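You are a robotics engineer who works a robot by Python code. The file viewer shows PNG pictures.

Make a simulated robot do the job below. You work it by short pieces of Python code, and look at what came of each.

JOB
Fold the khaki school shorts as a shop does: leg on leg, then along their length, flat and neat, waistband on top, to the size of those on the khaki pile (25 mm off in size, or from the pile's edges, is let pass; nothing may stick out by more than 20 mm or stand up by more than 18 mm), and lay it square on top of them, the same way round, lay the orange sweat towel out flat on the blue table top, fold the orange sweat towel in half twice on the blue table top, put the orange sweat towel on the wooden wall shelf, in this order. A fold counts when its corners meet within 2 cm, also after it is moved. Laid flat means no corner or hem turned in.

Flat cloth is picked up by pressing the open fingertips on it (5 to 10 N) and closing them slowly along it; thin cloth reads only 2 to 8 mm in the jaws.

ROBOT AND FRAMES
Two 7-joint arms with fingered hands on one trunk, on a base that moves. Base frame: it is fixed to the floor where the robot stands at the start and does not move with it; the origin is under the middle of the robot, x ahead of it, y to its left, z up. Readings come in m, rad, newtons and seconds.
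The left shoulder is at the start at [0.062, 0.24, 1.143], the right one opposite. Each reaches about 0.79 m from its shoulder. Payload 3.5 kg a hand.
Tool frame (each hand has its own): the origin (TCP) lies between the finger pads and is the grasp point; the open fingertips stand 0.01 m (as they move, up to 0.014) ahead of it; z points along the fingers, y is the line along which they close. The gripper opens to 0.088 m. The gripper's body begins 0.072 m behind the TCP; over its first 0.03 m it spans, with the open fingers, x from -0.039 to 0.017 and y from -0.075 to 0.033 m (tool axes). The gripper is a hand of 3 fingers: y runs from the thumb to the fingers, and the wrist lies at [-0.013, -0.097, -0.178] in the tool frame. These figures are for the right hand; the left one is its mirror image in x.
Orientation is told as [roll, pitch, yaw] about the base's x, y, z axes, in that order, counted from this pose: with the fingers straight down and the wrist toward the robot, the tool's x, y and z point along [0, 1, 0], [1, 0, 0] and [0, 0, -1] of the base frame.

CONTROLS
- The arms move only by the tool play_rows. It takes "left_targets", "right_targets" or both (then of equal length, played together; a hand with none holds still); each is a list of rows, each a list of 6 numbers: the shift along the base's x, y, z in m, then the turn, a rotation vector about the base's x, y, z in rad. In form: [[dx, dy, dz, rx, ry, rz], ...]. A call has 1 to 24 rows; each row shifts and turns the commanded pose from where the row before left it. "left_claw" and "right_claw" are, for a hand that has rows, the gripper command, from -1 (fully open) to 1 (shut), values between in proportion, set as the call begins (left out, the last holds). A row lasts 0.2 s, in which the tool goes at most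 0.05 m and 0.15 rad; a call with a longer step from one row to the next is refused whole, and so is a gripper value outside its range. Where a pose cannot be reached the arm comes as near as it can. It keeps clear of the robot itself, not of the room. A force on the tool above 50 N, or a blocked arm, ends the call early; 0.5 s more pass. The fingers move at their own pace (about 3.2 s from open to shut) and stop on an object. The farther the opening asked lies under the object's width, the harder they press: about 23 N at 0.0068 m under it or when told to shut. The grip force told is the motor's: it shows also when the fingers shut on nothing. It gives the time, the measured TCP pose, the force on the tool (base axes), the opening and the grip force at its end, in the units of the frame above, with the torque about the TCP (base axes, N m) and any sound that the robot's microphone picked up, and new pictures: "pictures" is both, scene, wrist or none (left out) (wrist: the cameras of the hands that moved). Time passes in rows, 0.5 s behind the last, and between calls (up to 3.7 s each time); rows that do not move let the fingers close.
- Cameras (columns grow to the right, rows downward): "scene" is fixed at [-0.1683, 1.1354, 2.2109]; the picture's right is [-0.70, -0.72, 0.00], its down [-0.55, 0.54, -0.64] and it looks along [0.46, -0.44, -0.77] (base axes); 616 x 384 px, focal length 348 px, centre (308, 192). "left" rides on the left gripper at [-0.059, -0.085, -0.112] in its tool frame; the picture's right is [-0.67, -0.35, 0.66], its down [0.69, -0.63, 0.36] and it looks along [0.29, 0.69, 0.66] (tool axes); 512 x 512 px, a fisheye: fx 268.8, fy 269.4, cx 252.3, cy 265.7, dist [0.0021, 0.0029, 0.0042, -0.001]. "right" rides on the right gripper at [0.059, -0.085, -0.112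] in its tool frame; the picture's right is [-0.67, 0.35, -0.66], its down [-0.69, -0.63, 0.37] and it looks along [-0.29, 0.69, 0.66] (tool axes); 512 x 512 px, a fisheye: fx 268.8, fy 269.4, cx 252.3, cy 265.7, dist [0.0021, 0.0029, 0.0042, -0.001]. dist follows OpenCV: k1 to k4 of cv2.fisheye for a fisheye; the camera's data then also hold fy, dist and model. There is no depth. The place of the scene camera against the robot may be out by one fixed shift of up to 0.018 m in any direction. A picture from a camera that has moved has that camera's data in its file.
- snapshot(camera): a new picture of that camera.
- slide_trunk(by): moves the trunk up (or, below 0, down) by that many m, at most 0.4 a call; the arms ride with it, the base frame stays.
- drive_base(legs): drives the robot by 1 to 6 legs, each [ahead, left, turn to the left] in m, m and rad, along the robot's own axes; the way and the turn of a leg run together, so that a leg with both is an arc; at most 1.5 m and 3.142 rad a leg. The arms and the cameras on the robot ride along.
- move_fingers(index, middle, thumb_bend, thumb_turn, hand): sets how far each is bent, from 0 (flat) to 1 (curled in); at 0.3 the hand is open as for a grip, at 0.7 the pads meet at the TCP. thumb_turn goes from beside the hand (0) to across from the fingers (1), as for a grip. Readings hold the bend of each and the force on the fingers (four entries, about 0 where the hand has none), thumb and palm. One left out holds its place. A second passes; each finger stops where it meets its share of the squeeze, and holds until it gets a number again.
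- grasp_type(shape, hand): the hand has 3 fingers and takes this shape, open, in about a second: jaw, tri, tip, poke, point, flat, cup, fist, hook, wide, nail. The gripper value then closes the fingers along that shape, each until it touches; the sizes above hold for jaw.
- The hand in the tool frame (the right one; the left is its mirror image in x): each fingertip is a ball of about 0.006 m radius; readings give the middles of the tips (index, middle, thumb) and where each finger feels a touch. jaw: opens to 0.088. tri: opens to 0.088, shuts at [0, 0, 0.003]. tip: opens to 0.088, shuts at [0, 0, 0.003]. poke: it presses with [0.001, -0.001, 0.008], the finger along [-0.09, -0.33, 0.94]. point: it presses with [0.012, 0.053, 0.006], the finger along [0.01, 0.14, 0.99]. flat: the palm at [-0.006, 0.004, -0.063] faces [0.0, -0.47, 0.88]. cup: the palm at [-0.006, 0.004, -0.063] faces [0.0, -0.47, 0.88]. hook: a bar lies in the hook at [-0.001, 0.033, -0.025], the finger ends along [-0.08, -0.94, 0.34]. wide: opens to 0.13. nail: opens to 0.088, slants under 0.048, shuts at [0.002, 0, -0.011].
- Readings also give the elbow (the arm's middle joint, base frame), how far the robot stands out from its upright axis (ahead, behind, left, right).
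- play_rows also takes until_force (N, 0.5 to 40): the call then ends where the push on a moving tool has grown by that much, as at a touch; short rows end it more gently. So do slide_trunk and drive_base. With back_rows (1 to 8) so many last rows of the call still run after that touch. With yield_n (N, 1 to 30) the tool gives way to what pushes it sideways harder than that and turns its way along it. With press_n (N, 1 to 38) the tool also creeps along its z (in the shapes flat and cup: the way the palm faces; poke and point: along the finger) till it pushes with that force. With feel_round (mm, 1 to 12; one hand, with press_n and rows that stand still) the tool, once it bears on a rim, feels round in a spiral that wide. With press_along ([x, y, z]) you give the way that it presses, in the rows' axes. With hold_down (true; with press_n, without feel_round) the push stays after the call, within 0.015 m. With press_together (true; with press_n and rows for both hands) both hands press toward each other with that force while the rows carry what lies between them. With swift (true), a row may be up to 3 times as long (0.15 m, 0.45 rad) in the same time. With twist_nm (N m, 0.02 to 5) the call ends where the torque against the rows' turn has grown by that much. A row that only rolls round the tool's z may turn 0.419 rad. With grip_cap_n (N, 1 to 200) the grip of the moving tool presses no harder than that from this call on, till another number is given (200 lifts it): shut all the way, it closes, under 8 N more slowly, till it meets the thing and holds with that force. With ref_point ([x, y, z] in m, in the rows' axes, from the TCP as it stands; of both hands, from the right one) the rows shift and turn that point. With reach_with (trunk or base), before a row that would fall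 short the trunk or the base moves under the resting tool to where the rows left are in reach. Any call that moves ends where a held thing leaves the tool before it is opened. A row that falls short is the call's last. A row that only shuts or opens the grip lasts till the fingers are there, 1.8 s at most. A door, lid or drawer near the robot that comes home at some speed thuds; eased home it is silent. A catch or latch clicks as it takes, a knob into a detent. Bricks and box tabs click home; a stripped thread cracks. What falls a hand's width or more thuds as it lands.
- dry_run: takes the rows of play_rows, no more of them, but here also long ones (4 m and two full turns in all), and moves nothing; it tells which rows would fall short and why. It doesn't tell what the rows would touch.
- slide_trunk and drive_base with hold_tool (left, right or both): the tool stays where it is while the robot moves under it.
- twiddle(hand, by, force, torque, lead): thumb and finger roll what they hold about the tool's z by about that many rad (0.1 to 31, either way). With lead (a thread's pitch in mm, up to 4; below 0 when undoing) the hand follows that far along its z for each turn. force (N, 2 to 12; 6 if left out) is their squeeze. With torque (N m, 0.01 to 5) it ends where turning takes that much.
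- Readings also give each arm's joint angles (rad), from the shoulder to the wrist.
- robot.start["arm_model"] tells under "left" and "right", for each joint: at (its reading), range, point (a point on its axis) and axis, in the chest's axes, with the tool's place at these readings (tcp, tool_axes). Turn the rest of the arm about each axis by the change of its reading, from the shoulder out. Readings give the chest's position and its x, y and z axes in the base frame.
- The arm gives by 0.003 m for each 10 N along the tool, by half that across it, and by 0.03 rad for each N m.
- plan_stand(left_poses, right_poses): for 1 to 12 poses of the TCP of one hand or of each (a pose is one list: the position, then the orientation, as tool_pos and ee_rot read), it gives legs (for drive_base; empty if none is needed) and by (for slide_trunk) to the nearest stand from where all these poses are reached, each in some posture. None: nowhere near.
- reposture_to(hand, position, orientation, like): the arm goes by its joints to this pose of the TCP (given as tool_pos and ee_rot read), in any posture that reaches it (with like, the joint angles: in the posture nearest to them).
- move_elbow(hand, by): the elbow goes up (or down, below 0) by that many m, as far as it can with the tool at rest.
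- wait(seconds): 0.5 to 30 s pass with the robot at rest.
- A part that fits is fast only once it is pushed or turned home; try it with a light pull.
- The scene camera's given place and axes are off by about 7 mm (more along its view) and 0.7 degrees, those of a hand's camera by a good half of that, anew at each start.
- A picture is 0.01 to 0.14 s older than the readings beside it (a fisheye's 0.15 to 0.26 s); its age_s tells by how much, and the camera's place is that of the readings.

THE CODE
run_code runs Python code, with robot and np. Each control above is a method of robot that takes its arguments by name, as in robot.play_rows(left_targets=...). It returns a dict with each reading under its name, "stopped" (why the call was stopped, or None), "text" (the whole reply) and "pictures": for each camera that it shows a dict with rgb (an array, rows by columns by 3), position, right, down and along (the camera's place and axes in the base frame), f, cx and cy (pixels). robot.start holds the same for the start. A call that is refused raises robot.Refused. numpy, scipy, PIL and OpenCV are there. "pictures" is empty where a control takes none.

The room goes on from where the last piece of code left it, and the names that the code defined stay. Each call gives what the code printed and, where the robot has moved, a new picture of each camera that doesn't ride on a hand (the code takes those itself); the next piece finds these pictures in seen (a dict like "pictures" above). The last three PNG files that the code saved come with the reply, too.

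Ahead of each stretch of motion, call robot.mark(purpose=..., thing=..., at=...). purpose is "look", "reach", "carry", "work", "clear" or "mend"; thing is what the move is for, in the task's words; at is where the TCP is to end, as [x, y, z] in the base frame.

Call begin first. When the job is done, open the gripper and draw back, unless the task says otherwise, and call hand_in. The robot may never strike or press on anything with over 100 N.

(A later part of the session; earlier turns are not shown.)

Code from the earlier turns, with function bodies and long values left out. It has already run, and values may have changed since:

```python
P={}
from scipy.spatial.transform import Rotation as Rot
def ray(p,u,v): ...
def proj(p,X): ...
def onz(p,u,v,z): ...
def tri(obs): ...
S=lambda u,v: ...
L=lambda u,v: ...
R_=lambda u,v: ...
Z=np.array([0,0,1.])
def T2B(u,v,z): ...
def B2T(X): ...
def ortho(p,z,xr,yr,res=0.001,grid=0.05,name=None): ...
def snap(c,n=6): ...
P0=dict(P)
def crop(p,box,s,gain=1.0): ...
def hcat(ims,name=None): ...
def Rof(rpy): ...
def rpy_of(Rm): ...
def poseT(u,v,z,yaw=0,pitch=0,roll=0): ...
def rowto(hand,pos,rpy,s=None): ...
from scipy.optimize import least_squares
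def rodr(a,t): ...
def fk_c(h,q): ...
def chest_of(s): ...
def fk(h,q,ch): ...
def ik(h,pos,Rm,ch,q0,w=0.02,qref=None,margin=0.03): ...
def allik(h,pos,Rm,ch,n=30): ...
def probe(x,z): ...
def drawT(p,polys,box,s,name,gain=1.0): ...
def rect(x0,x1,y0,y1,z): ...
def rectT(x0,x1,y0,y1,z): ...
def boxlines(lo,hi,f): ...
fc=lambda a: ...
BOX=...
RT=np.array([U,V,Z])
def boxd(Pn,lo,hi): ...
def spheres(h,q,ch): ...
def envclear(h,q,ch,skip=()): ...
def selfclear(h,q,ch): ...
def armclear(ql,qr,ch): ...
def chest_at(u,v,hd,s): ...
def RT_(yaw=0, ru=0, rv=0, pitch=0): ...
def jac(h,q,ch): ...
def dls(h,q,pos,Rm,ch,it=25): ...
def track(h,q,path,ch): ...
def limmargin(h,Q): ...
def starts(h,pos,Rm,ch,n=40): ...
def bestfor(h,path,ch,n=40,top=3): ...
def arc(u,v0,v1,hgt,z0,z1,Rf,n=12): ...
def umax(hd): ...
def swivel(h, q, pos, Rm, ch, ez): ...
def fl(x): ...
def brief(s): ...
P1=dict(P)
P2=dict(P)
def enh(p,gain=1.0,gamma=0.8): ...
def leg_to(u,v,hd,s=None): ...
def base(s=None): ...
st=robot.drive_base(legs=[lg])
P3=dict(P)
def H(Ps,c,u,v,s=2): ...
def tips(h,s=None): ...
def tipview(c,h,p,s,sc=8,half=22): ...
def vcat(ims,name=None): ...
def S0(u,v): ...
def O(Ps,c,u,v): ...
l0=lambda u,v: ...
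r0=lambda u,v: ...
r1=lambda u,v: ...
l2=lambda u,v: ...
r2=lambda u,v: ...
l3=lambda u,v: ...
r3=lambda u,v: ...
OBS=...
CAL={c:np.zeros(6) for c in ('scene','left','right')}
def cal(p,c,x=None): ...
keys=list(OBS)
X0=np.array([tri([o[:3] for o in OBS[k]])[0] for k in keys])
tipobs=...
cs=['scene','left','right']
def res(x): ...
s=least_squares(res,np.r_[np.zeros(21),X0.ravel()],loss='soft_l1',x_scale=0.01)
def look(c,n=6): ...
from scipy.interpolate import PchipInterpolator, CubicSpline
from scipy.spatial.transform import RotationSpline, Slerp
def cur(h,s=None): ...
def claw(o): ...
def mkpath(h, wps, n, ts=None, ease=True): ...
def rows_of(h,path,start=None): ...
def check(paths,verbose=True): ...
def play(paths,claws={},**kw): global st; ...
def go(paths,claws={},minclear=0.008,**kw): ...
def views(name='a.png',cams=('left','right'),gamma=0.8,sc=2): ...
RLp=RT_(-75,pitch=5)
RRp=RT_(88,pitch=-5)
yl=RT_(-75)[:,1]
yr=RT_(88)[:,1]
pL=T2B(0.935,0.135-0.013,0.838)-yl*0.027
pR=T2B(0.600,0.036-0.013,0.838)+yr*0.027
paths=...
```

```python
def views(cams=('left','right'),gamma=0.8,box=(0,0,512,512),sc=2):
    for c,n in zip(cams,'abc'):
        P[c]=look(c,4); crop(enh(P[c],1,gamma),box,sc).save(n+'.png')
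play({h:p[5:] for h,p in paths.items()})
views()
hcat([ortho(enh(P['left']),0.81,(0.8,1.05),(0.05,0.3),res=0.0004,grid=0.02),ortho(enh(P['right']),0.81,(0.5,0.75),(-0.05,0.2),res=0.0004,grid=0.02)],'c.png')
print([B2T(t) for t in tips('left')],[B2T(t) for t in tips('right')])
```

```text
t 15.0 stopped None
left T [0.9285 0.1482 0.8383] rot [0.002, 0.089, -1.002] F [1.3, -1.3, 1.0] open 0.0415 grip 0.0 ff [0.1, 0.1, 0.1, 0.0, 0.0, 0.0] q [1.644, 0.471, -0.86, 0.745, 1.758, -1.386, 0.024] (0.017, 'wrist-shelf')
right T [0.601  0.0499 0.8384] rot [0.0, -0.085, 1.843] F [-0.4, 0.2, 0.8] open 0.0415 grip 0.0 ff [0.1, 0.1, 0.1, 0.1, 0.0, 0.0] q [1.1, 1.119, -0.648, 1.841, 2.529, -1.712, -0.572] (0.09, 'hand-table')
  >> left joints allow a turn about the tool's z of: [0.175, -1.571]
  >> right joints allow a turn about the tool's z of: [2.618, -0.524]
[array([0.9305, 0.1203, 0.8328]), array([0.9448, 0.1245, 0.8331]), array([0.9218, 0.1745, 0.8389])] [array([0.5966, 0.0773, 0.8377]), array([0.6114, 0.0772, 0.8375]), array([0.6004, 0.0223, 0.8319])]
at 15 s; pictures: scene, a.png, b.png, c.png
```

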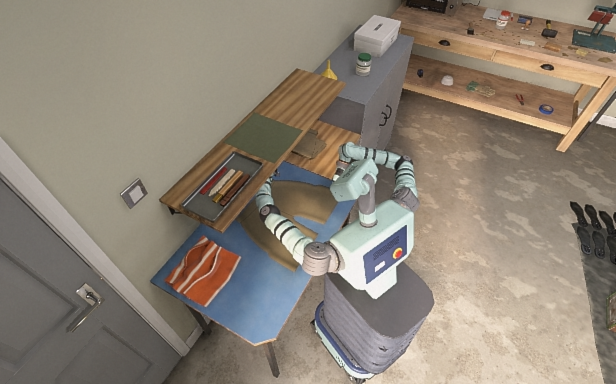

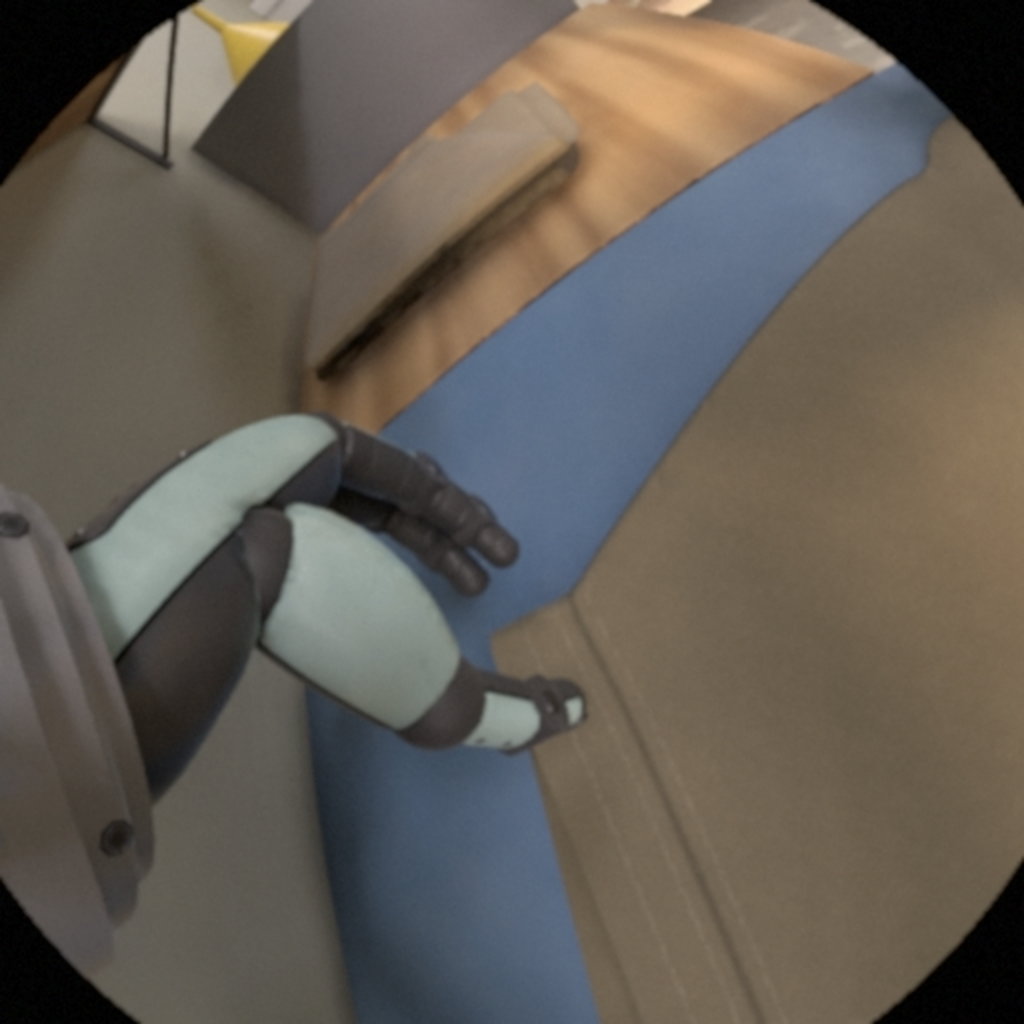

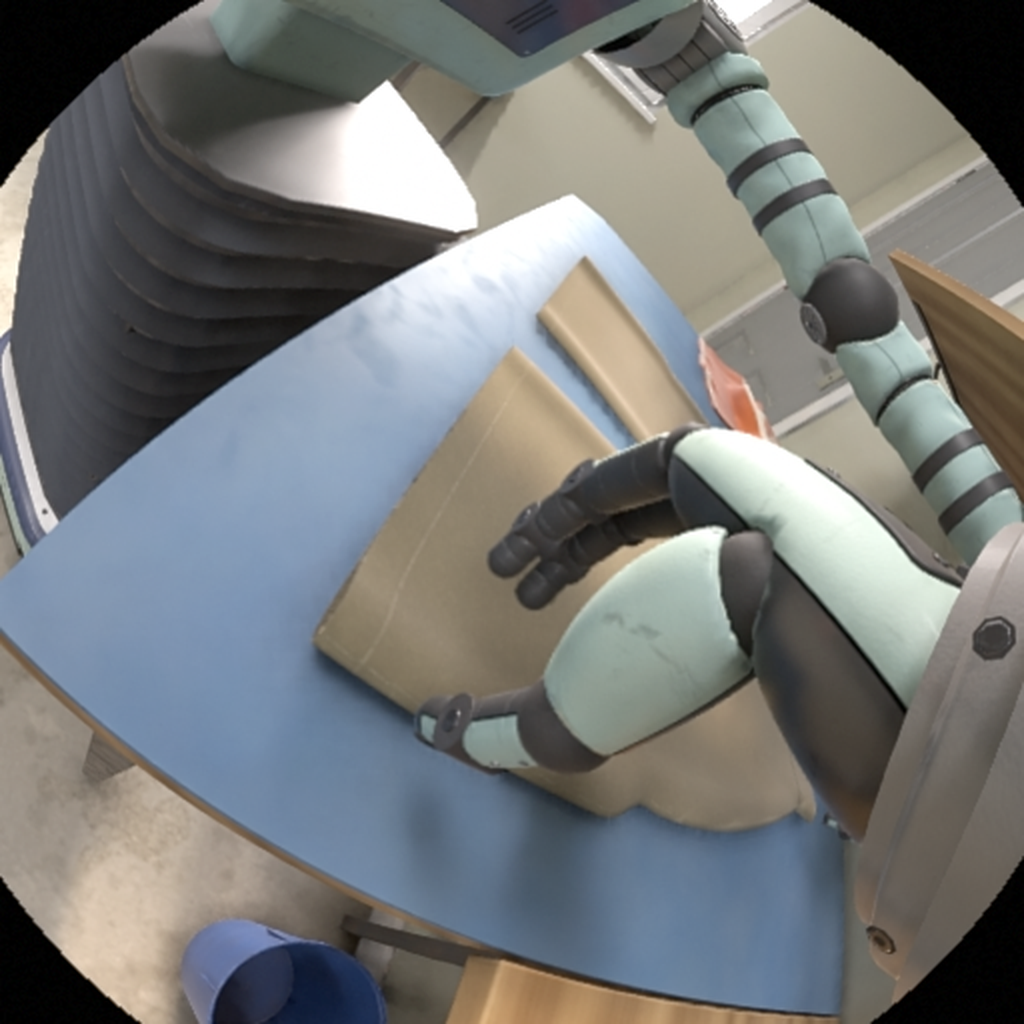

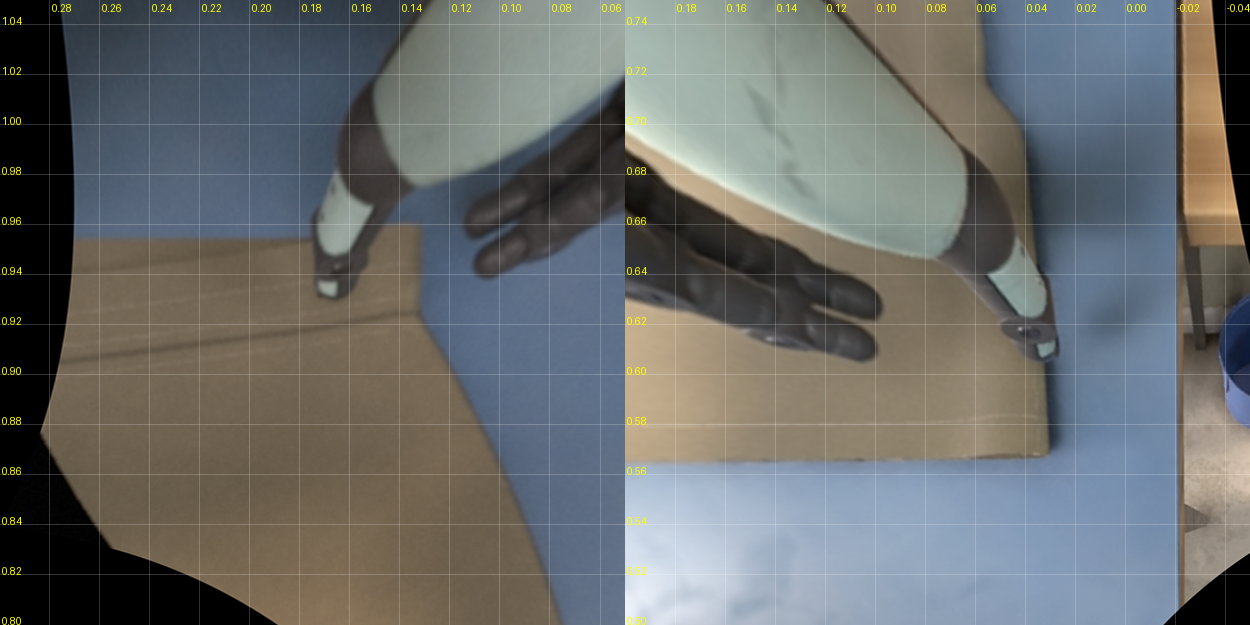

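```python
paths={'left':mkpath('left',[(T2B(0.929,0.145,0.819),RLp)],4),'right':mkpath('right',[(T2B(0.601,0.05,0.819),RRp)],4)}
play(paths)
zero=[[0.]*6]
st=robot.play_rows(left_targets=zero*6,right_targets=zero*6,press_n=6); brief(st)
print([B2T(t) for t in tips('left')],[B2T(t) for t in tips('right')])
views(box=(128,192,384,448),sc=4)
```

```text
t 16.1 stopped None
left T [0.9291 0.1441 0.8187] rot [0.0, 0.091, -1.002] F [-0.7, -1.4, 1.1] open 0.0415 grip 0.0 ff [0.0, 0.1, 0.0, 0.0, 0.0, 0.0] q [1.628, 0.436, -0.86, 0.693, 1.735, -1.346, -0.021] (0.037, 'wrist-shelf')
right T [0.6015 0.0495 0.8183] rot [0.0, -0.085, 1.843] F [-0.1, 0.3, 0.9] open 0.0415 grip 0.0 ff [0.1, 0.0, 0.0, 0.1, 0.0, 0.0] q [1.061, 1.096, -0.653, 1.829, 2.485, -1.696, -0.606] (0.069, 'hand-table')
  >> left joints allow a turn about the tool's z of: [0.175, -1.571]
  >> right joints allow a turn about the tool's z of: [2.618, -0.698]
t 17.6 stopped None
left T [0.9284 0.1448 0.812 ] rot [0.0, 0.084, -1.012] F [0.1, -1.8, 6.7] open 0.0415 grip 0.1 ff [4.7, 0.1, 0.0, 0.1, 0.0, 0.1] q [1.616, 0.433, -0.855, 0.688, 1.731, -1.33, -0.047] (0.044, 'wrist-shelf')
right T [0.601  0.0503 0.8125] rot [0.0, -0.087, 1.843] F [-0.4, -0.4, 1.8] open 0.0415 grip 0.1 ff [0.0, 0.1, 0.0, 0.0, 1.0, 0.0] q [1.049, 1.087, -0.654, 1.824, 2.471, -1.691, -0.616] (0.063, 'hand-table')
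  >> left_mean force: [-0.19, -0.91, 2.31]
  >> left_touch: [[-0.0079, 0.0285, 0.0102], -, -]
  >> right_mean force: [-0.28, 0.44, 1.13]
  >> right_touch: [-, -, [0.0034, -0.0315, 0.0105]]
  >> left joints allow a turn about the tool's z of: [0.175, -1.571]
  >> right joints allow a turn about the tool's z of: [2.618, -0.873]
[array([0.9301, 0.1169, 0.8067]), array([0.9444, 0.1209, 0.8069]), array([0.9219, 0.1712, 0.8125])] [array([0.5966, 0.0777, 0.8119]), array([0.6114, 0.0776, 0.8117]), array([0.6005, 0.0227, 0.806 ])]
at 18 s; pictures: scene, a.png, b.png
```

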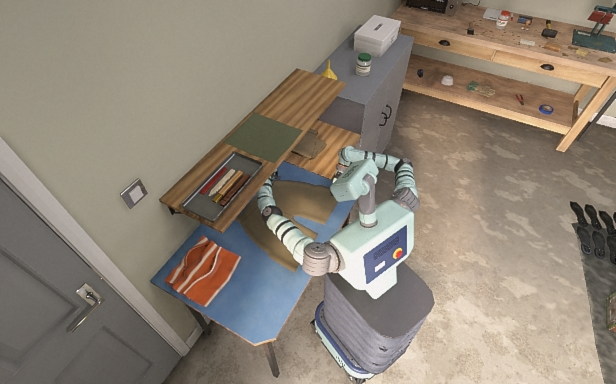

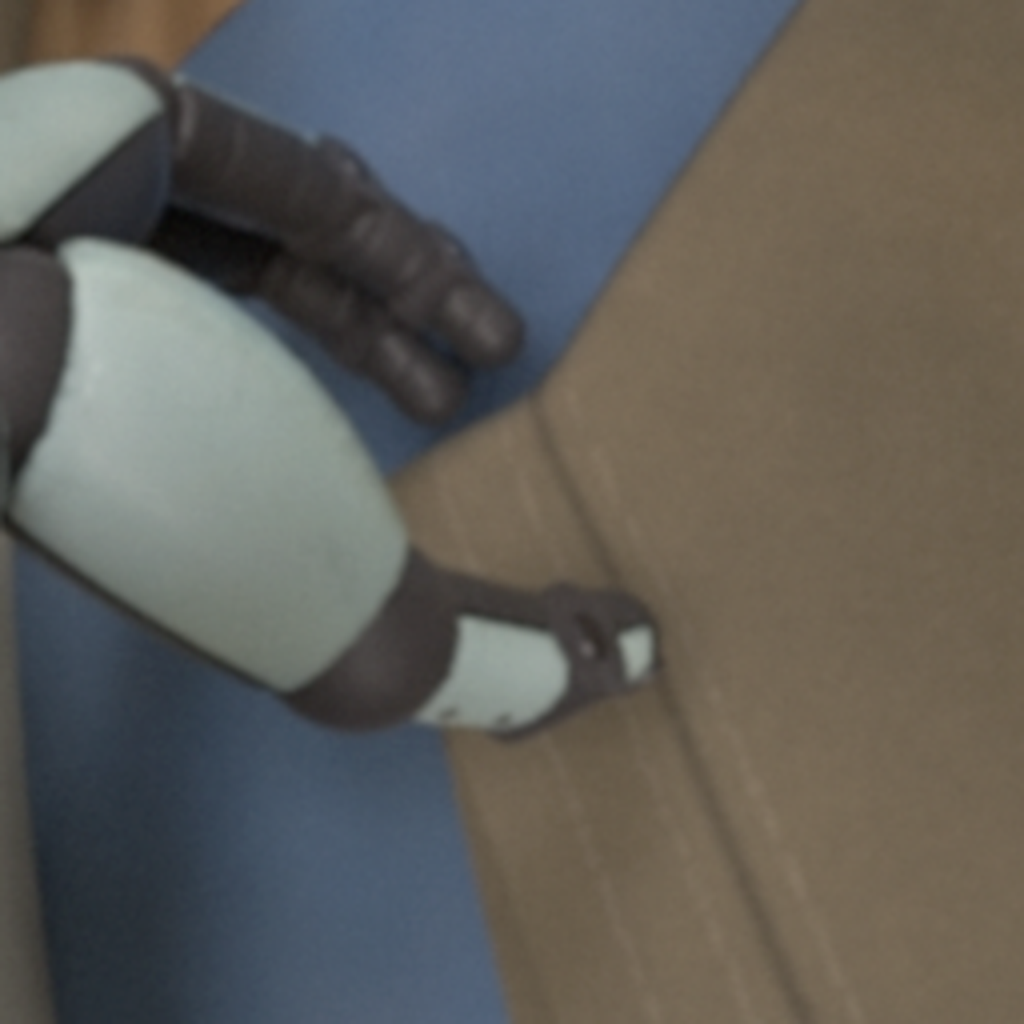

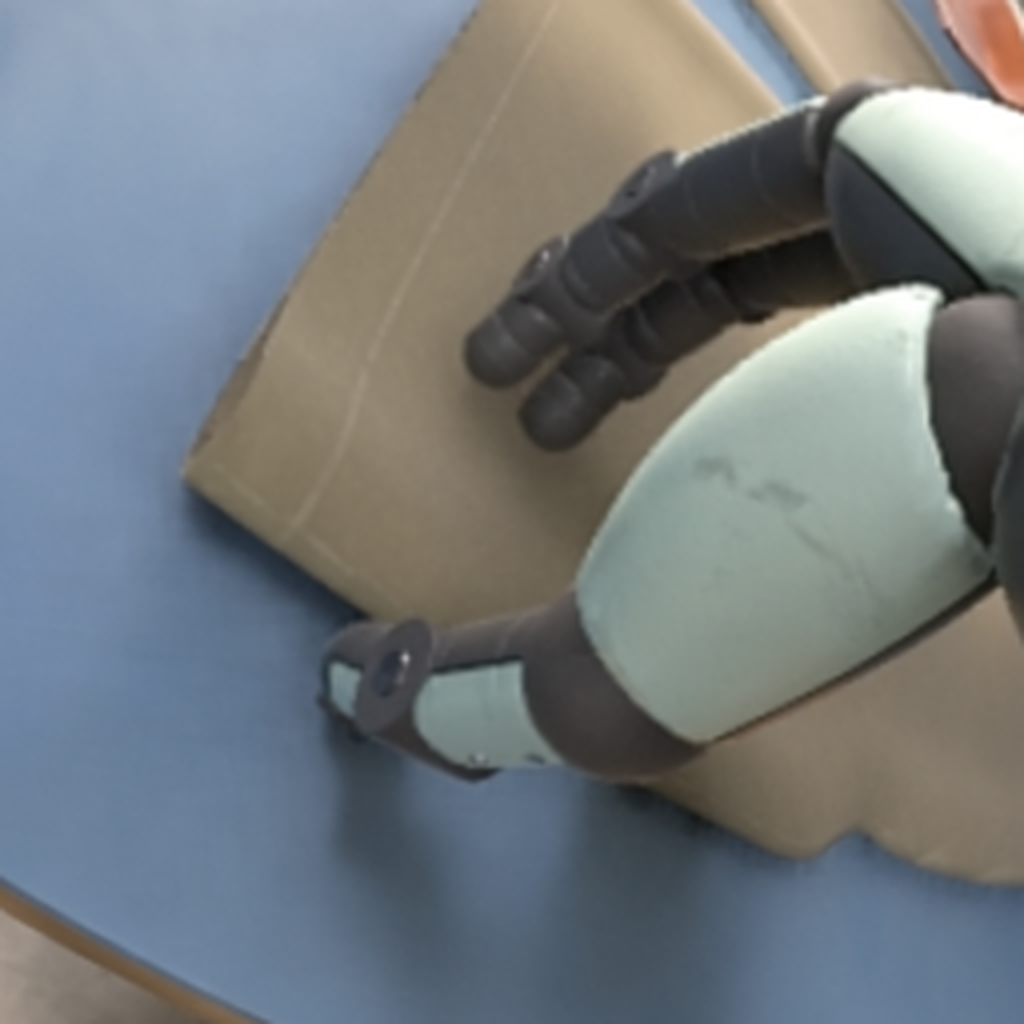

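```python
pl_,_=cur('left'); pr_,_=cur('right')
paths={'left':mkpath('left',[(pl_-0.002*Z,RT_(-75))]*1,3),'right':mkpath('right',[(pr_-0.003*Z,RT_(88))],3)}
paths={h:p+[p[-1]]*4 for h,p in paths.items()}
play(paths,press_n=6)
print([B2T(t) for t in tips('left')],[B2T(t) for t in tips('right')])
def zoom2(name='a.png',box=(128,192,384,448),sc=3,gamma=0.8):
    for c in ('left','right'): P[c]=look(c,4)
    return hcat([crop(enh(P[c],1,gamma),box,sc) for c in ('left','right')],name)
zoom2()
```

```text
t 19.5 stopped None
left T [0.9281 0.1452 0.811 ] rot [-0.003, 0.009, -1.007] F [-0.1, 0.8, 6.2] open 0.042 grip 0.1 ff [0.1, 0.1, 0.0, 0.1, 0.0, 0.0] q [1.557, 0.483, -0.836, 0.805, 1.707, -1.253, -0.038] (0.051, 'wrist-shelf')
right T [0.6014 0.051  0.8113] rot [0.0, -0.007, 1.834] F [-1.3, -0.8, 5.2] open 0.042 grip 0.0 ff [0.0, 0.1, 0.1, 0.0, 0.0, 0.1] q [1.086, 1.091, -0.688, 1.857, 2.407, -1.693, -0.553] (0.063, 'hand-table')
  >> left_mean force: [-0.43, 0.93, 6.01]
  >> right_mean force: [-1.17, -0.46, 6.84]
  >> left joints allow a turn about the tool's z of: [0.175, -1.745]
  >> right joints allow a turn about the tool's z of: [2.443, -1.047]
[array([0.93  , 0.117 , 0.8078]), array([0.9443, 0.1211, 0.8079]), array([0.9207, 0.1725, 0.81  ])] [array([0.5974, 0.078 , 0.8081]), array([0.612 , 0.0781, 0.8083]), array([0.6005, 0.023 , 0.807 ])]
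at 19 s; pictures: scene, a.png
```

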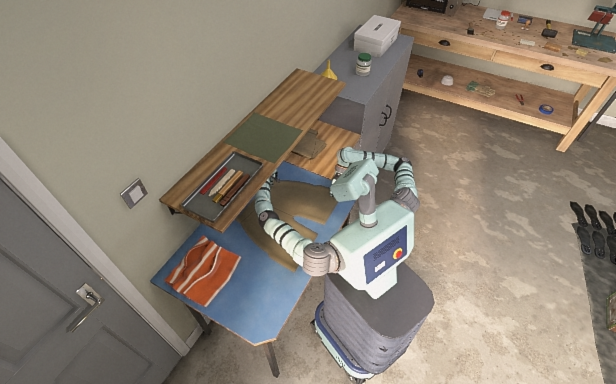

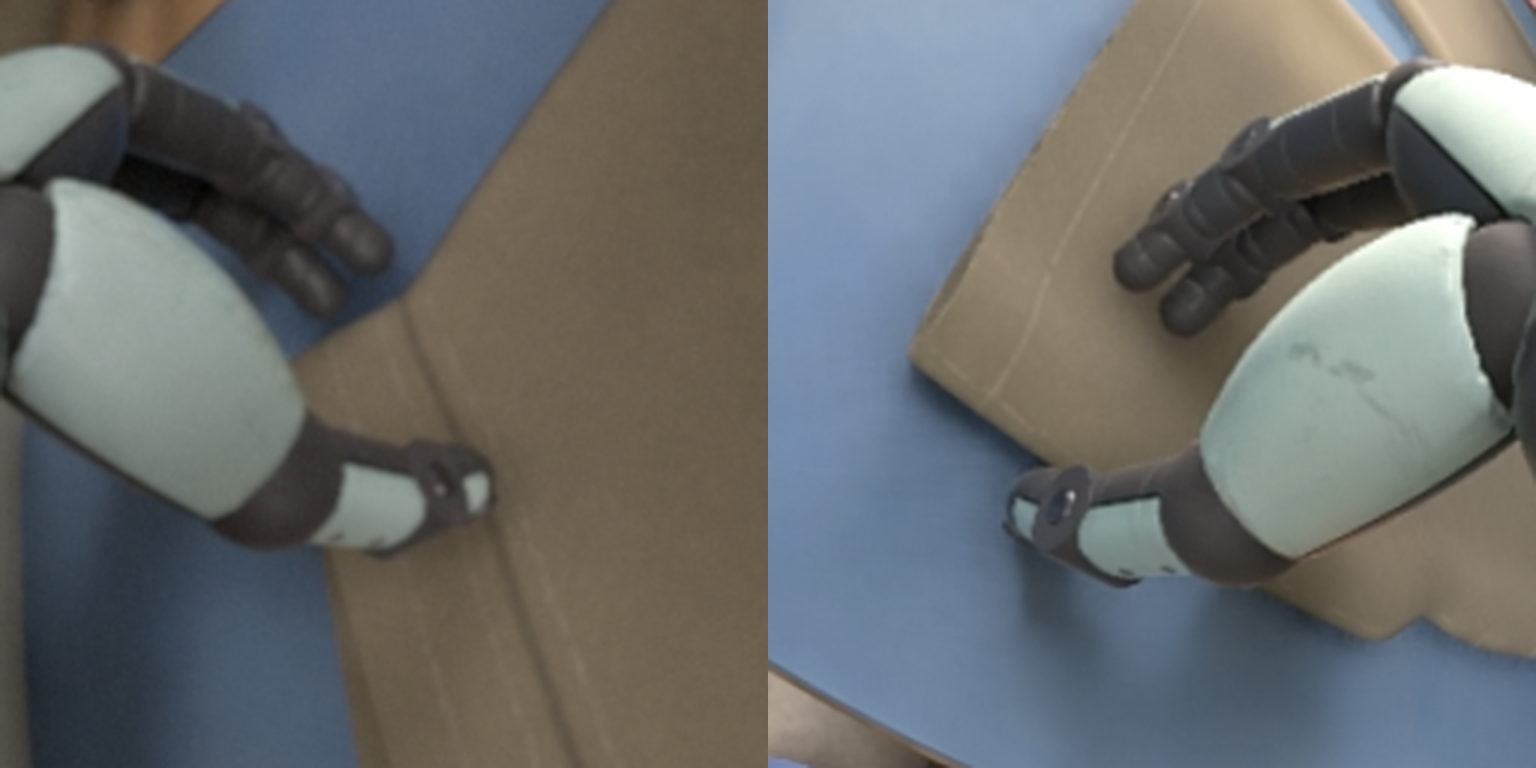

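```python
robot.mark(purpose='work',thing='khaki school shorts: pinch the side edge',at=fl(cur('left')[0]))
def pinch(dirs,shift=0.019,n=7,extra=4,press=6,**kw):
    global st
    a={}
    for h,d in dirs.items():
        a[h+'_targets']=[fl(np.array(d)*shift/n)+[0,0,0]]*n+zero*extra; a[h+'_claw']=1.0
    st=robot.play_rows(press_n=press,**a,**kw); brief(st)
pinch({'left':-yl,'right':yr})
print([B2T(t) for t in tips('left')],[B2T(t) for t in tips('right')])
zoom2()
```

```text
t 22.2 stopped None
left T [0.9223 0.1642 0.8116] rot [-0.004, 0.003, -1.005] F [0.0, -1.3, 5.8] open 0.0 grip 23.1 ff [0.0, 0.0, 0.0, 0.0, 0.0, 0.0] q [1.503, 0.565, -0.838, 0.962, 1.7, -1.265, 0.033] (0.051, 'wrist-shelf')
right T [0.602  0.0701 0.8115] rot [-0.002, -0.002, 1.834] F [1.8, 0.5, 4.9] open 0.0 grip 23.2 ff [0.0, 0.0, 0.0, 0.0, 0.1, 0.0] q [1.101, 1.063, -0.707, 1.895, 2.365, -1.667, -0.504] (0.062, 'hand-table')
  >> left_mean force: [0.67, -1.45, 6.35]
  >> right_mean force: [0.9, 0.52, 5.54]
  >> left joints allow a turn about the tool's z of: [0.349, -1.92]
  >> right joints allow a turn about the tool's z of: [2.443, -1.047]
[array([0.9189, 0.161 , 0.8087]), array([0.9316, 0.1651, 0.8084]), array([0.9198, 0.1739, 0.8096])] [array([0.5971, 0.0712, 0.8091]), array([0.6121, 0.0705, 0.8088]), array([0.6042, 0.0616, 0.8081])]
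at 22 s; pictures: scene, a.png
```

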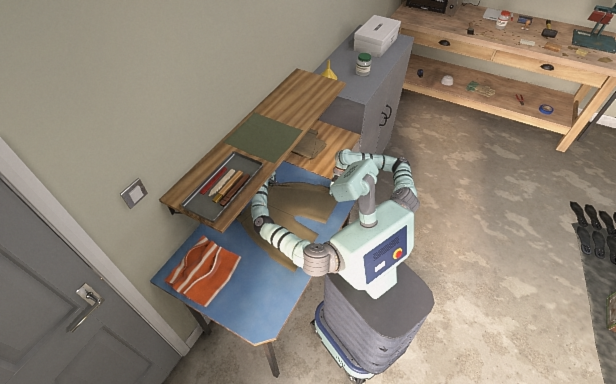

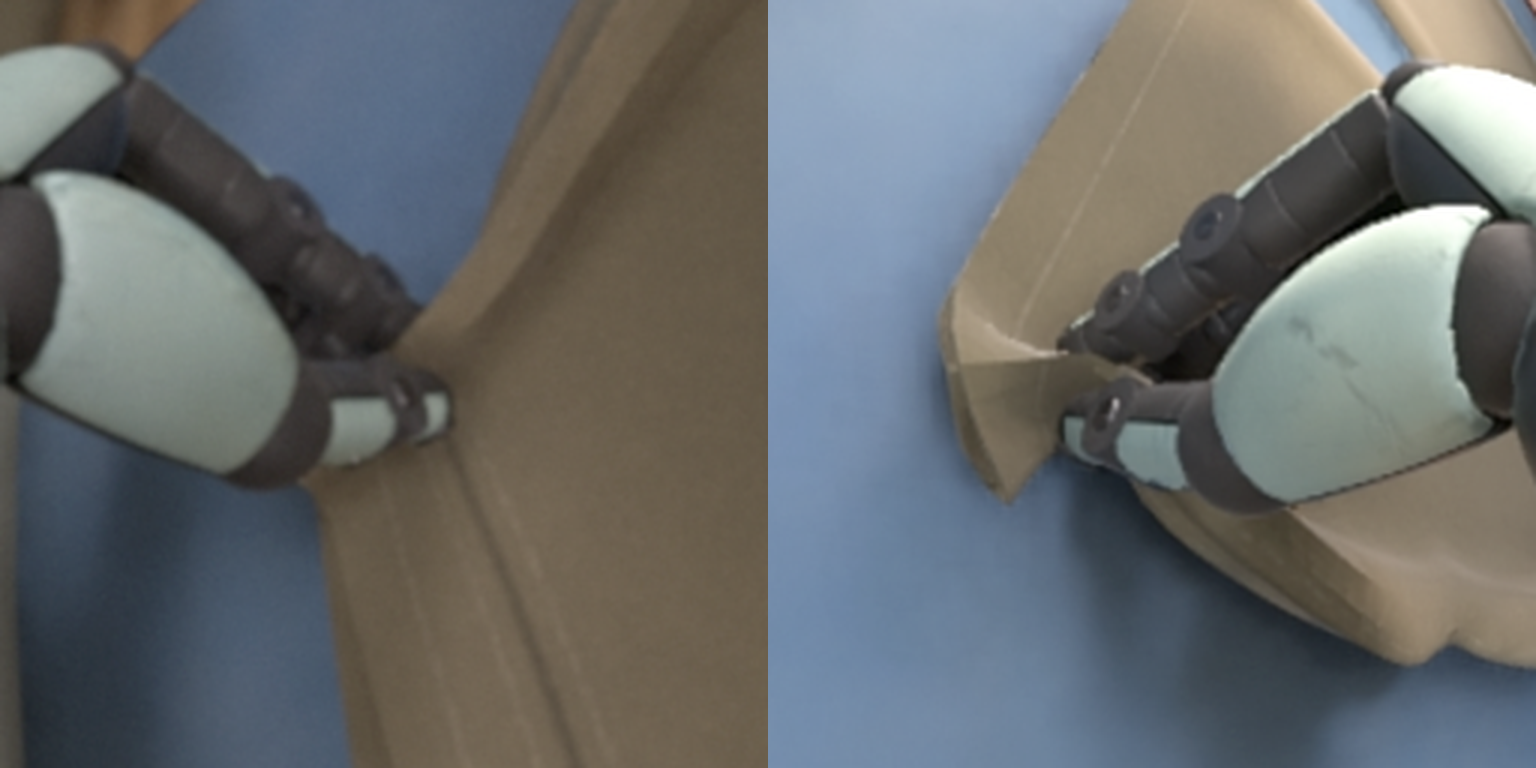

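```python
robot.mark(purpose='work',thing='khaki school shorts: fold leg on leg',at=fl(T2B(0.922,0.41,0.83)))
paths={'left':mkpath('left',[(T2B(0.922,0.172,0.845),RT_(-75,ru=-12))],5),'right':mkpath('right',[(T2B(0.602,0.082,0.862),RT_(88,rv=4))],5)}
go(paths)
views()
crop(look('scene'),(200,130,400,320),5).save('c.png')
```

```text
left ikerr 0.0004 (0.045, 'wrist-shelf') (0.167, 'upper-trunk') lim 0.95 maxstep 0.009 0.055 qend [ 1.4   0.67 -0.73  1.14  1.73 -1.13 -0.02] elbow [0.741 0.533 0.956]
right ikerr 0.0004 (0.068, 'hand-table') (0.22, 'upper-trunk') lim 0.34 maxstep 0.013 0.019 qend [ 1.26  1.07 -0.76  1.87  2.52 -1.75 -0.36] elbow [ 0.374 -0.145  0.979]
arms (0.233, 'Lcam-Rfing')
dry: ['every row is in reach']
t 23.8 stopped None
left T [0.9223 0.1725 0.8422] rot [-0.051, -0.201, -0.998] F [-2.2, -0.7, -1.4] open 0.0 grip 23.5 ff [0.0, 0.0, 0.1, 0.0, 0.1, 0.1] q [1.395, 0.677, -0.728, 1.164, 1.716, -1.133, 0.002] (0.044, 'wrist-shelf')
right T [0.6027 0.0816 0.8604] rot [0.07, 0.0, 1.843] F [0.0, 1.5, -0.1] open 0.0 grip 22.9 ff [0.0, 0.0, 0.0, 0.0, 0.0, 0.0] q [1.262, 1.079, -0.756, 1.883, 2.527, -1.745, -0.368] (0.111, 'hand-table')
  >> left joints allow a turn about the tool's z of: [0.698, -2.269]
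  >> right joints allow a turn about the tool's z of: [2.443, -0.524]
at 24 s; pictures: scene, a.png, b.png, c.png
```

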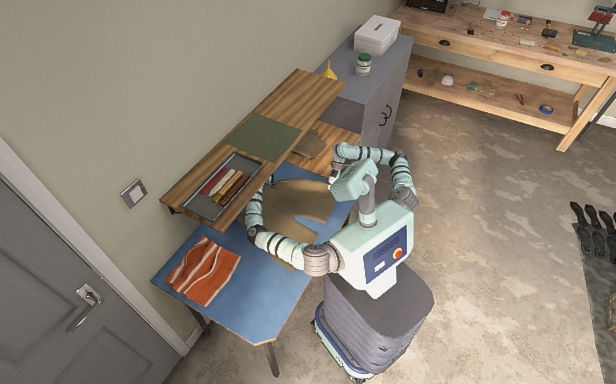

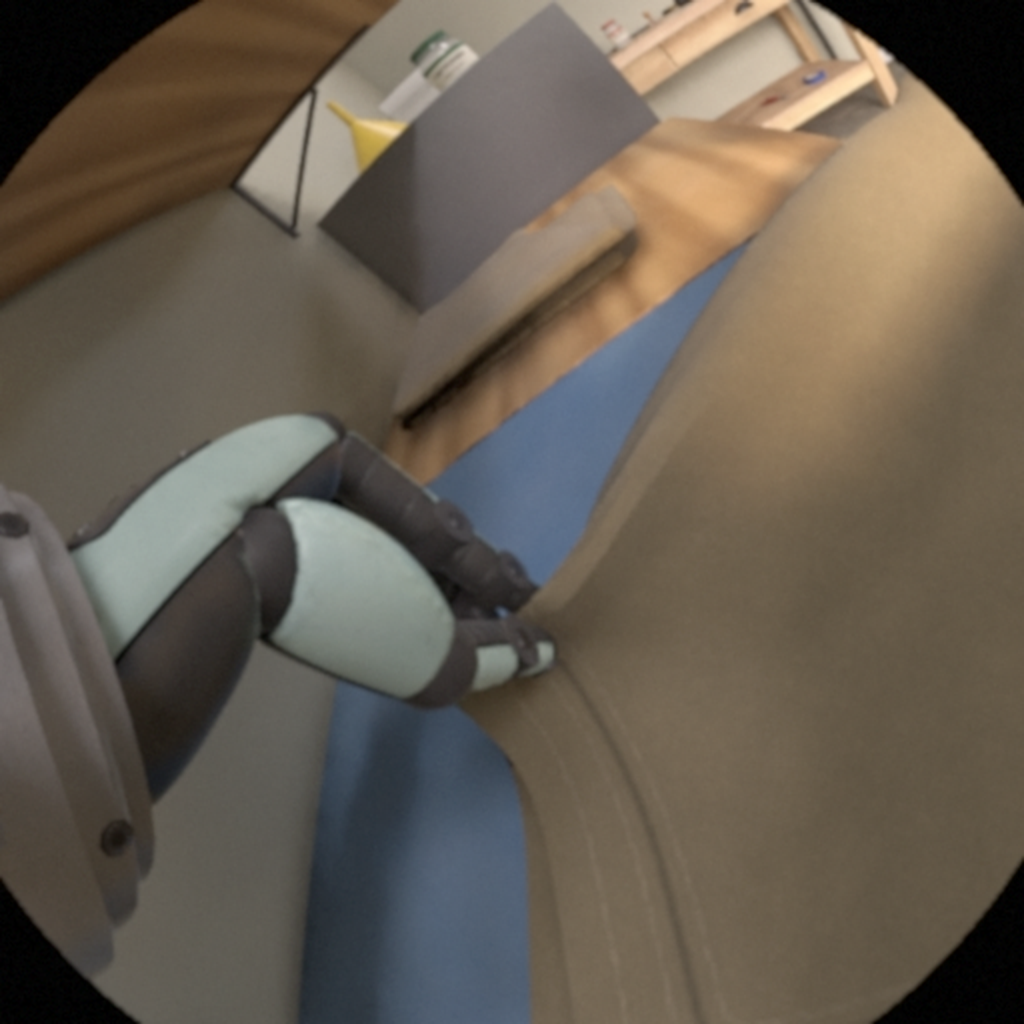

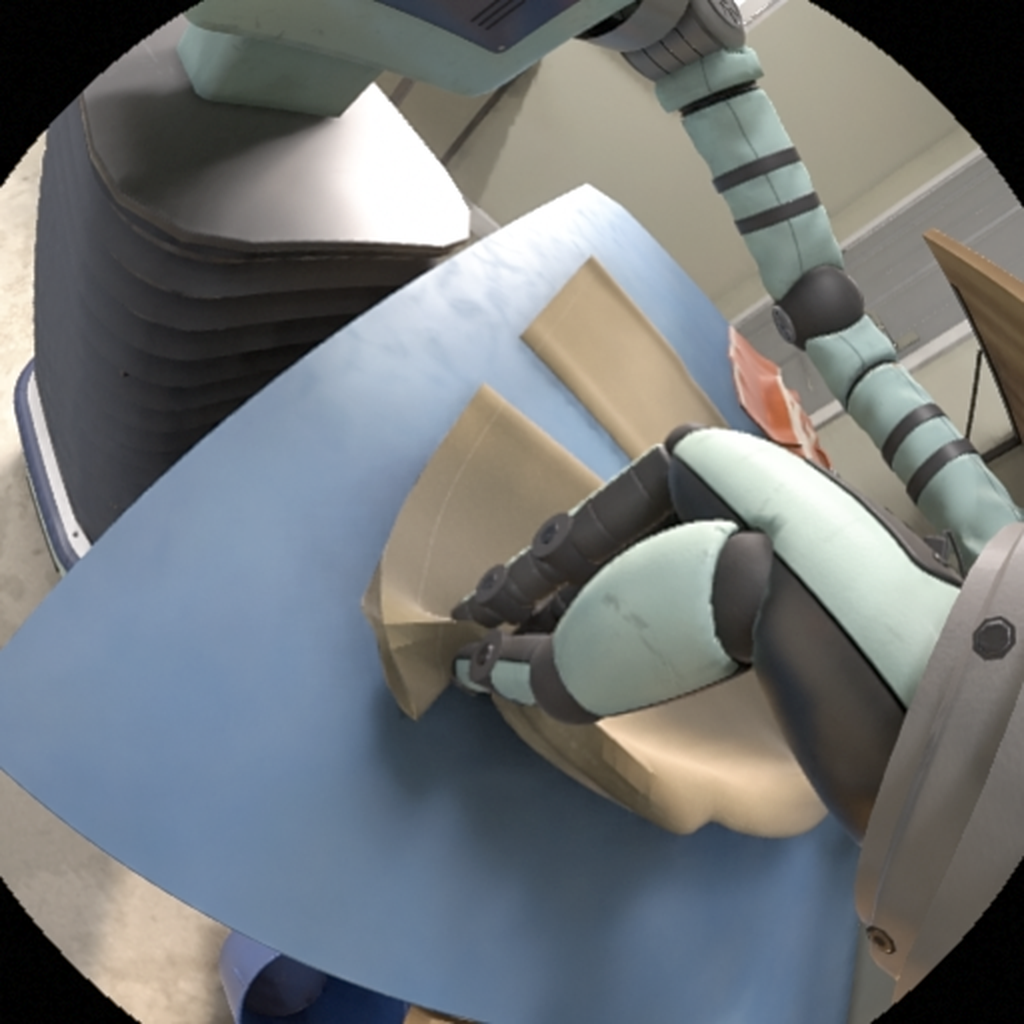

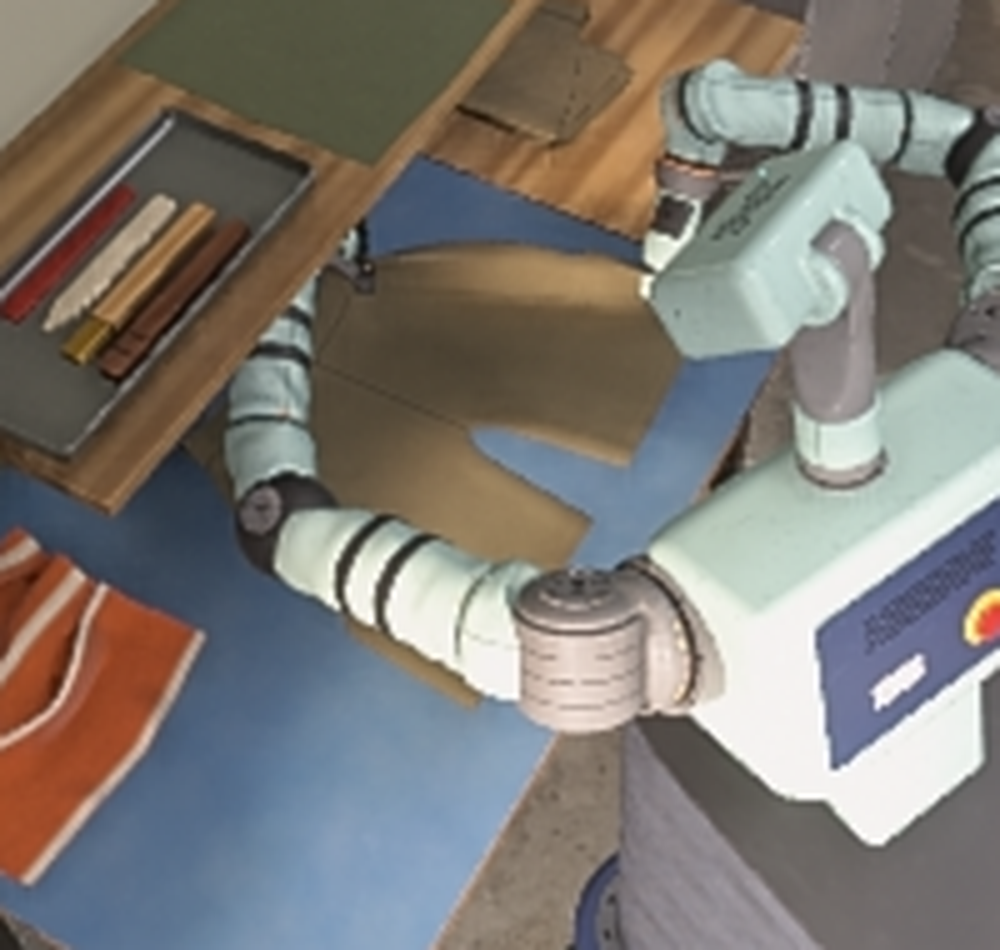

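```python
def arcp(u,vc,r,hgt,z0,a): return T2B(u,vc-r*np.cos(a),z0+hgt*np.sin(a))
angs=np.radians([35,55,75,95,115,135,150])
wl=[(arcp(0.922,0.289,0.120,0.085,0.812,a),RT_(-72,ru=-min(38,np.degrees(a)*0.62))) for a in angs]
wr=[(arcp(0.602,0.289,0.217,0.165,0.812,a),RT_(88,ru=-25*(np.degrees(a)/180)**2,rv=14*np.sin(a*0.9))) for a in angs]
ts=np.linspace(0,1,len(angs)+1)[1:]
paths={'left':mkpath('left',wl,20,ts=ts),'right':mkpath('right',wr,20,ts=ts)}
check(paths)
```

```text
left ikerr 0.0004 (0.018, 'fore-table') (0.18, 'upper-trunk') lim 0.57 maxstep 0.019 0.084 qend [ 0.68  1.   -0.1   1.5   2.29 -1.06 -0.53] elbow [0.66  0.721 0.885]
right ikerr 0.0004 (0.065, 'wrist-shelf') (0.069, 'cam-trunk') lim 0.18 maxstep 0.035 0.028 qend [ 2.05 -0.01 -1.21  1.36  2.31 -1.56  0.31] elbow [0.562 0.163 1.072]
arms (0.074, 'Lupper-Rfing')
dry: ["right hand would fall short: row 20 (row 20: the arm would meet the robot's body; short by 0.006 m and 0.017 rad; the last pose is in reach with the trunk moved by 0.05 m; with reach_with the robot looks for a place from which the rows are in reach)"]
at 24 s; pictures: scene
```

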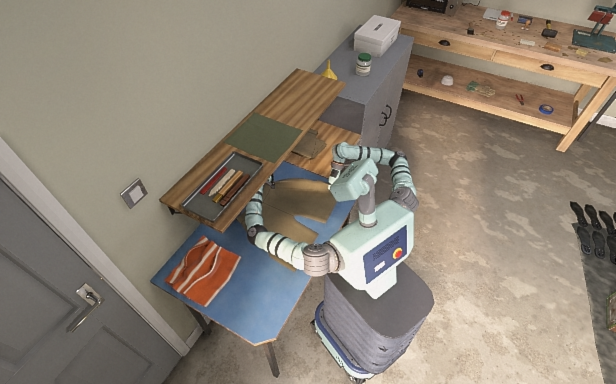

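```python
BOX['towel']=([0.80,0.59,0.79],[1.05,0.87,0.845])
angs=np.radians([32,50,65,78])
wl=[(T2B(0.922,0.19,0.864),RT_(-74,ru=-20)),(T2B(0.922,0.21,0.878),RT_(-73,ru=-25)),(T2B(0.922,0.228,0.886),RT_(-72,ru=-28)),(T2B(0.922,0.243,0.89),RT_(-72,ru=-30))]
wr=[(arcp(0.602,0.289,0.217,0.168,0.812,a),RT_(88,ru=-25*(np.degrees(a)/180)**2,rv=10*np.sin(a*0.9))) for a in angs]
ts=np.linspace(0,1,len(angs)+1)[1:]
paths={'left':mkpath('left',wl,10,ts=ts),'right':mkpath('right',wr,10,ts=ts)}
check(paths)
ch=chest_of(st); sh=T2B(0,0.10,0); ch2=(ch[0]+sh,ch[1])
qs={h:track(h,np.array(st[h+'_joint angles']),paths[h],ch)[0][-1] for h in paths}
pl2=[(T2B(0.922,0.343+0.067*np.sin(a),0.825+0.065*np.cos(a)),RT_(-72,ru=-30-3*a)) for a in np.linspace(0,np.pi/2,10)]
pr2=[(arcp(0.602,0.289,0.217,0.168,0.812,a),RT_(88,ru=-30*(np.degrees(a)/180)**2,rv=10*np.sin(a*0.9))) for a in np.radians(np.linspace(105,175,10))]
Qa,e=track('left',qs['left'],pl2,ch2); print(e,min(envclear('left',q,ch2) for q in Qa),Qa[-1],B2T(fk('left',Qa[-1],ch2)[2][3]))
Qb,e=track('right',qs['right'],pr2,ch2); print(e,min(envclear('right',q,ch2) for q in Qb),min(selfclear('right',q,ch2) for q in Qb),Qb[-1],min(armclear(a,b,ch2) for a,b in zip(Qa,Qb)))
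```

```text
left ikerr 0.0004 (0.033, 'fore-towel') (0.181, 'upper-trunk') lim 0.99 maxstep 0.012 0.060 qend [ 1.12  0.88 -0.48  1.45  1.87 -0.95 -0.12] elbow [0.724 0.628 0.925]
right ikerr 0.0003 (0.081, 'wrist-shelf') (0.127, 'cam-trunk') lim 0.23 maxstep 0.032 0.023 qend [ 1.79  0.76 -0.94  1.86  2.6  -1.71  0.16] elbow [ 0.491 -0.066  1.067]
arms (0.2, 'Lcam-Rfing')
dry: ['every row is in reach']
0.00040388549137977036 (-0.011, 'fore-towel') [ 0.8386  0.8809 -0.3044  1.4579  2.0484 -0.9294 -0.4497] [0.6843 0.7712 0.8762]
1.8565295688817516e-05 (0.066, 'hand-table') (0.076, 'cam-trunk') [ 1.9477  0.0942 -1.3459  1.5765  2.1292 -1.6218  0.3992] (0.113, 'Lupper-Rwrist')
at 24 s; pictures: scene
```

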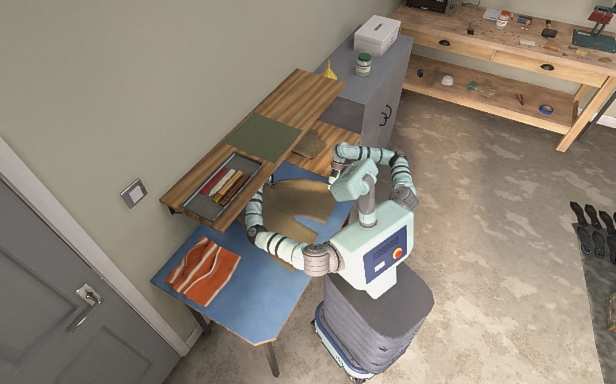

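```python
play(paths)
h='left'; q=swivel(h,st[h+'_joint angles'],*cur(h),chest_of(st),st['left_elbow'][2]+0.055); print(envclear(h,q,chest_of(st)))
if envclear(h,q,chest_of(st))[0]>0.015:
    st=robot.move_elbow(hand='left',by=0.055); brief(st)
b=base(); st=robot.drive_base(legs=[leg_to(b[0],b[1]+0.10,b[2])]); brief(st); print(base(),B2T(st['left_elbow']))
views()
crop(look('scene'),(200,130,400,320),5).save('c.png')
```

```text
t 26.9 stopped None
left T [0.9225 0.2421 0.89  ] rot [-0.18, -0.492, -0.902] F [-1.7, -0.7, 0.9] open 0.0 grip 22.6 ff [0.1, 0.1, 0.1, 0.1, 0.0, 0.0] q [1.127, 0.88, -0.482, 1.457, 1.854, -0.956, -0.093] (0.033, 'fore-towel')
right T [0.6018 0.2444 0.9755] rot [0.162, 0.087, 1.85] F [0.8, 1.1, -0.8] open 0.0 grip 23.1 ff [0.0, 0.0, 0.0, 0.0, 0.0, 0.0] q [1.789, 0.77, -0.942, 1.871, 2.602, -1.698, 0.155] (0.084, 'wrist-shelf')
  >> left joints allow a turn about the tool's z of: [1.222, -2.094]
  >> right joints allow a turn about the tool's z of: [2.618, -0.349]
(0.048, 'wrist-shelf')
t 28.2 stopped None
left T [0.9224 0.2417 0.8903] rot [-0.18, -0.494, -0.902] F [-1.3, -1.0, 0.2] open 0.0 grip 23.0 ff [0.0, 0.1, 0.1, 0.0, 0.0, 0.0] q [1.274, 1.045, -0.817, 1.466, 2.049, -0.7, -0.216] (0.045, 'wrist-shelf')
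right T [0.6022 0.2443 0.9757] rot [0.164, 0.087, 1.85] F [0.9, -0.2, -0.5] open 0.0 grip 23.3 ff [0.1, 0.0, 0.1, 0.0, 0.0, 0.0] q [1.789, 0.77, -0.942, 1.869, 2.604, -1.698, 0.154] (0.084, 'wrist-shelf')
t 30.2 stopped None
left T [0.9225 0.3418 0.8902] rot [-0.18, -0.492, -0.902] F [-1.1, -2.4, 1.7] open 0.0 grip 23.2 ff [0.0, 0.1, 0.1, 0.0, 0.1, 0.0] q [1.274, 1.044, -0.813, 1.464, 2.049, -0.703, -0.218] (0.044, 'wrist-shelf')
right T [0.602  0.3439 0.9757] rot [0.168, 0.087, 1.852] F [-0.8, 2.1, 1.0] open 0.0 grip 23.0 ff [0.0, 0.0, 0.0, 0.1, 0.0, 0.0] q [1.789, 0.768, -0.944, 1.866, 2.608, -1.702, 0.152] (0.083, 'wrist-shelf')
(np.float64(0.2491), np.float64(0.4946), np.float64(-24.22)) [0.7332 0.748  0.977 ]
at 30 s; pictures: scene, a.png, b.png, c.png
```

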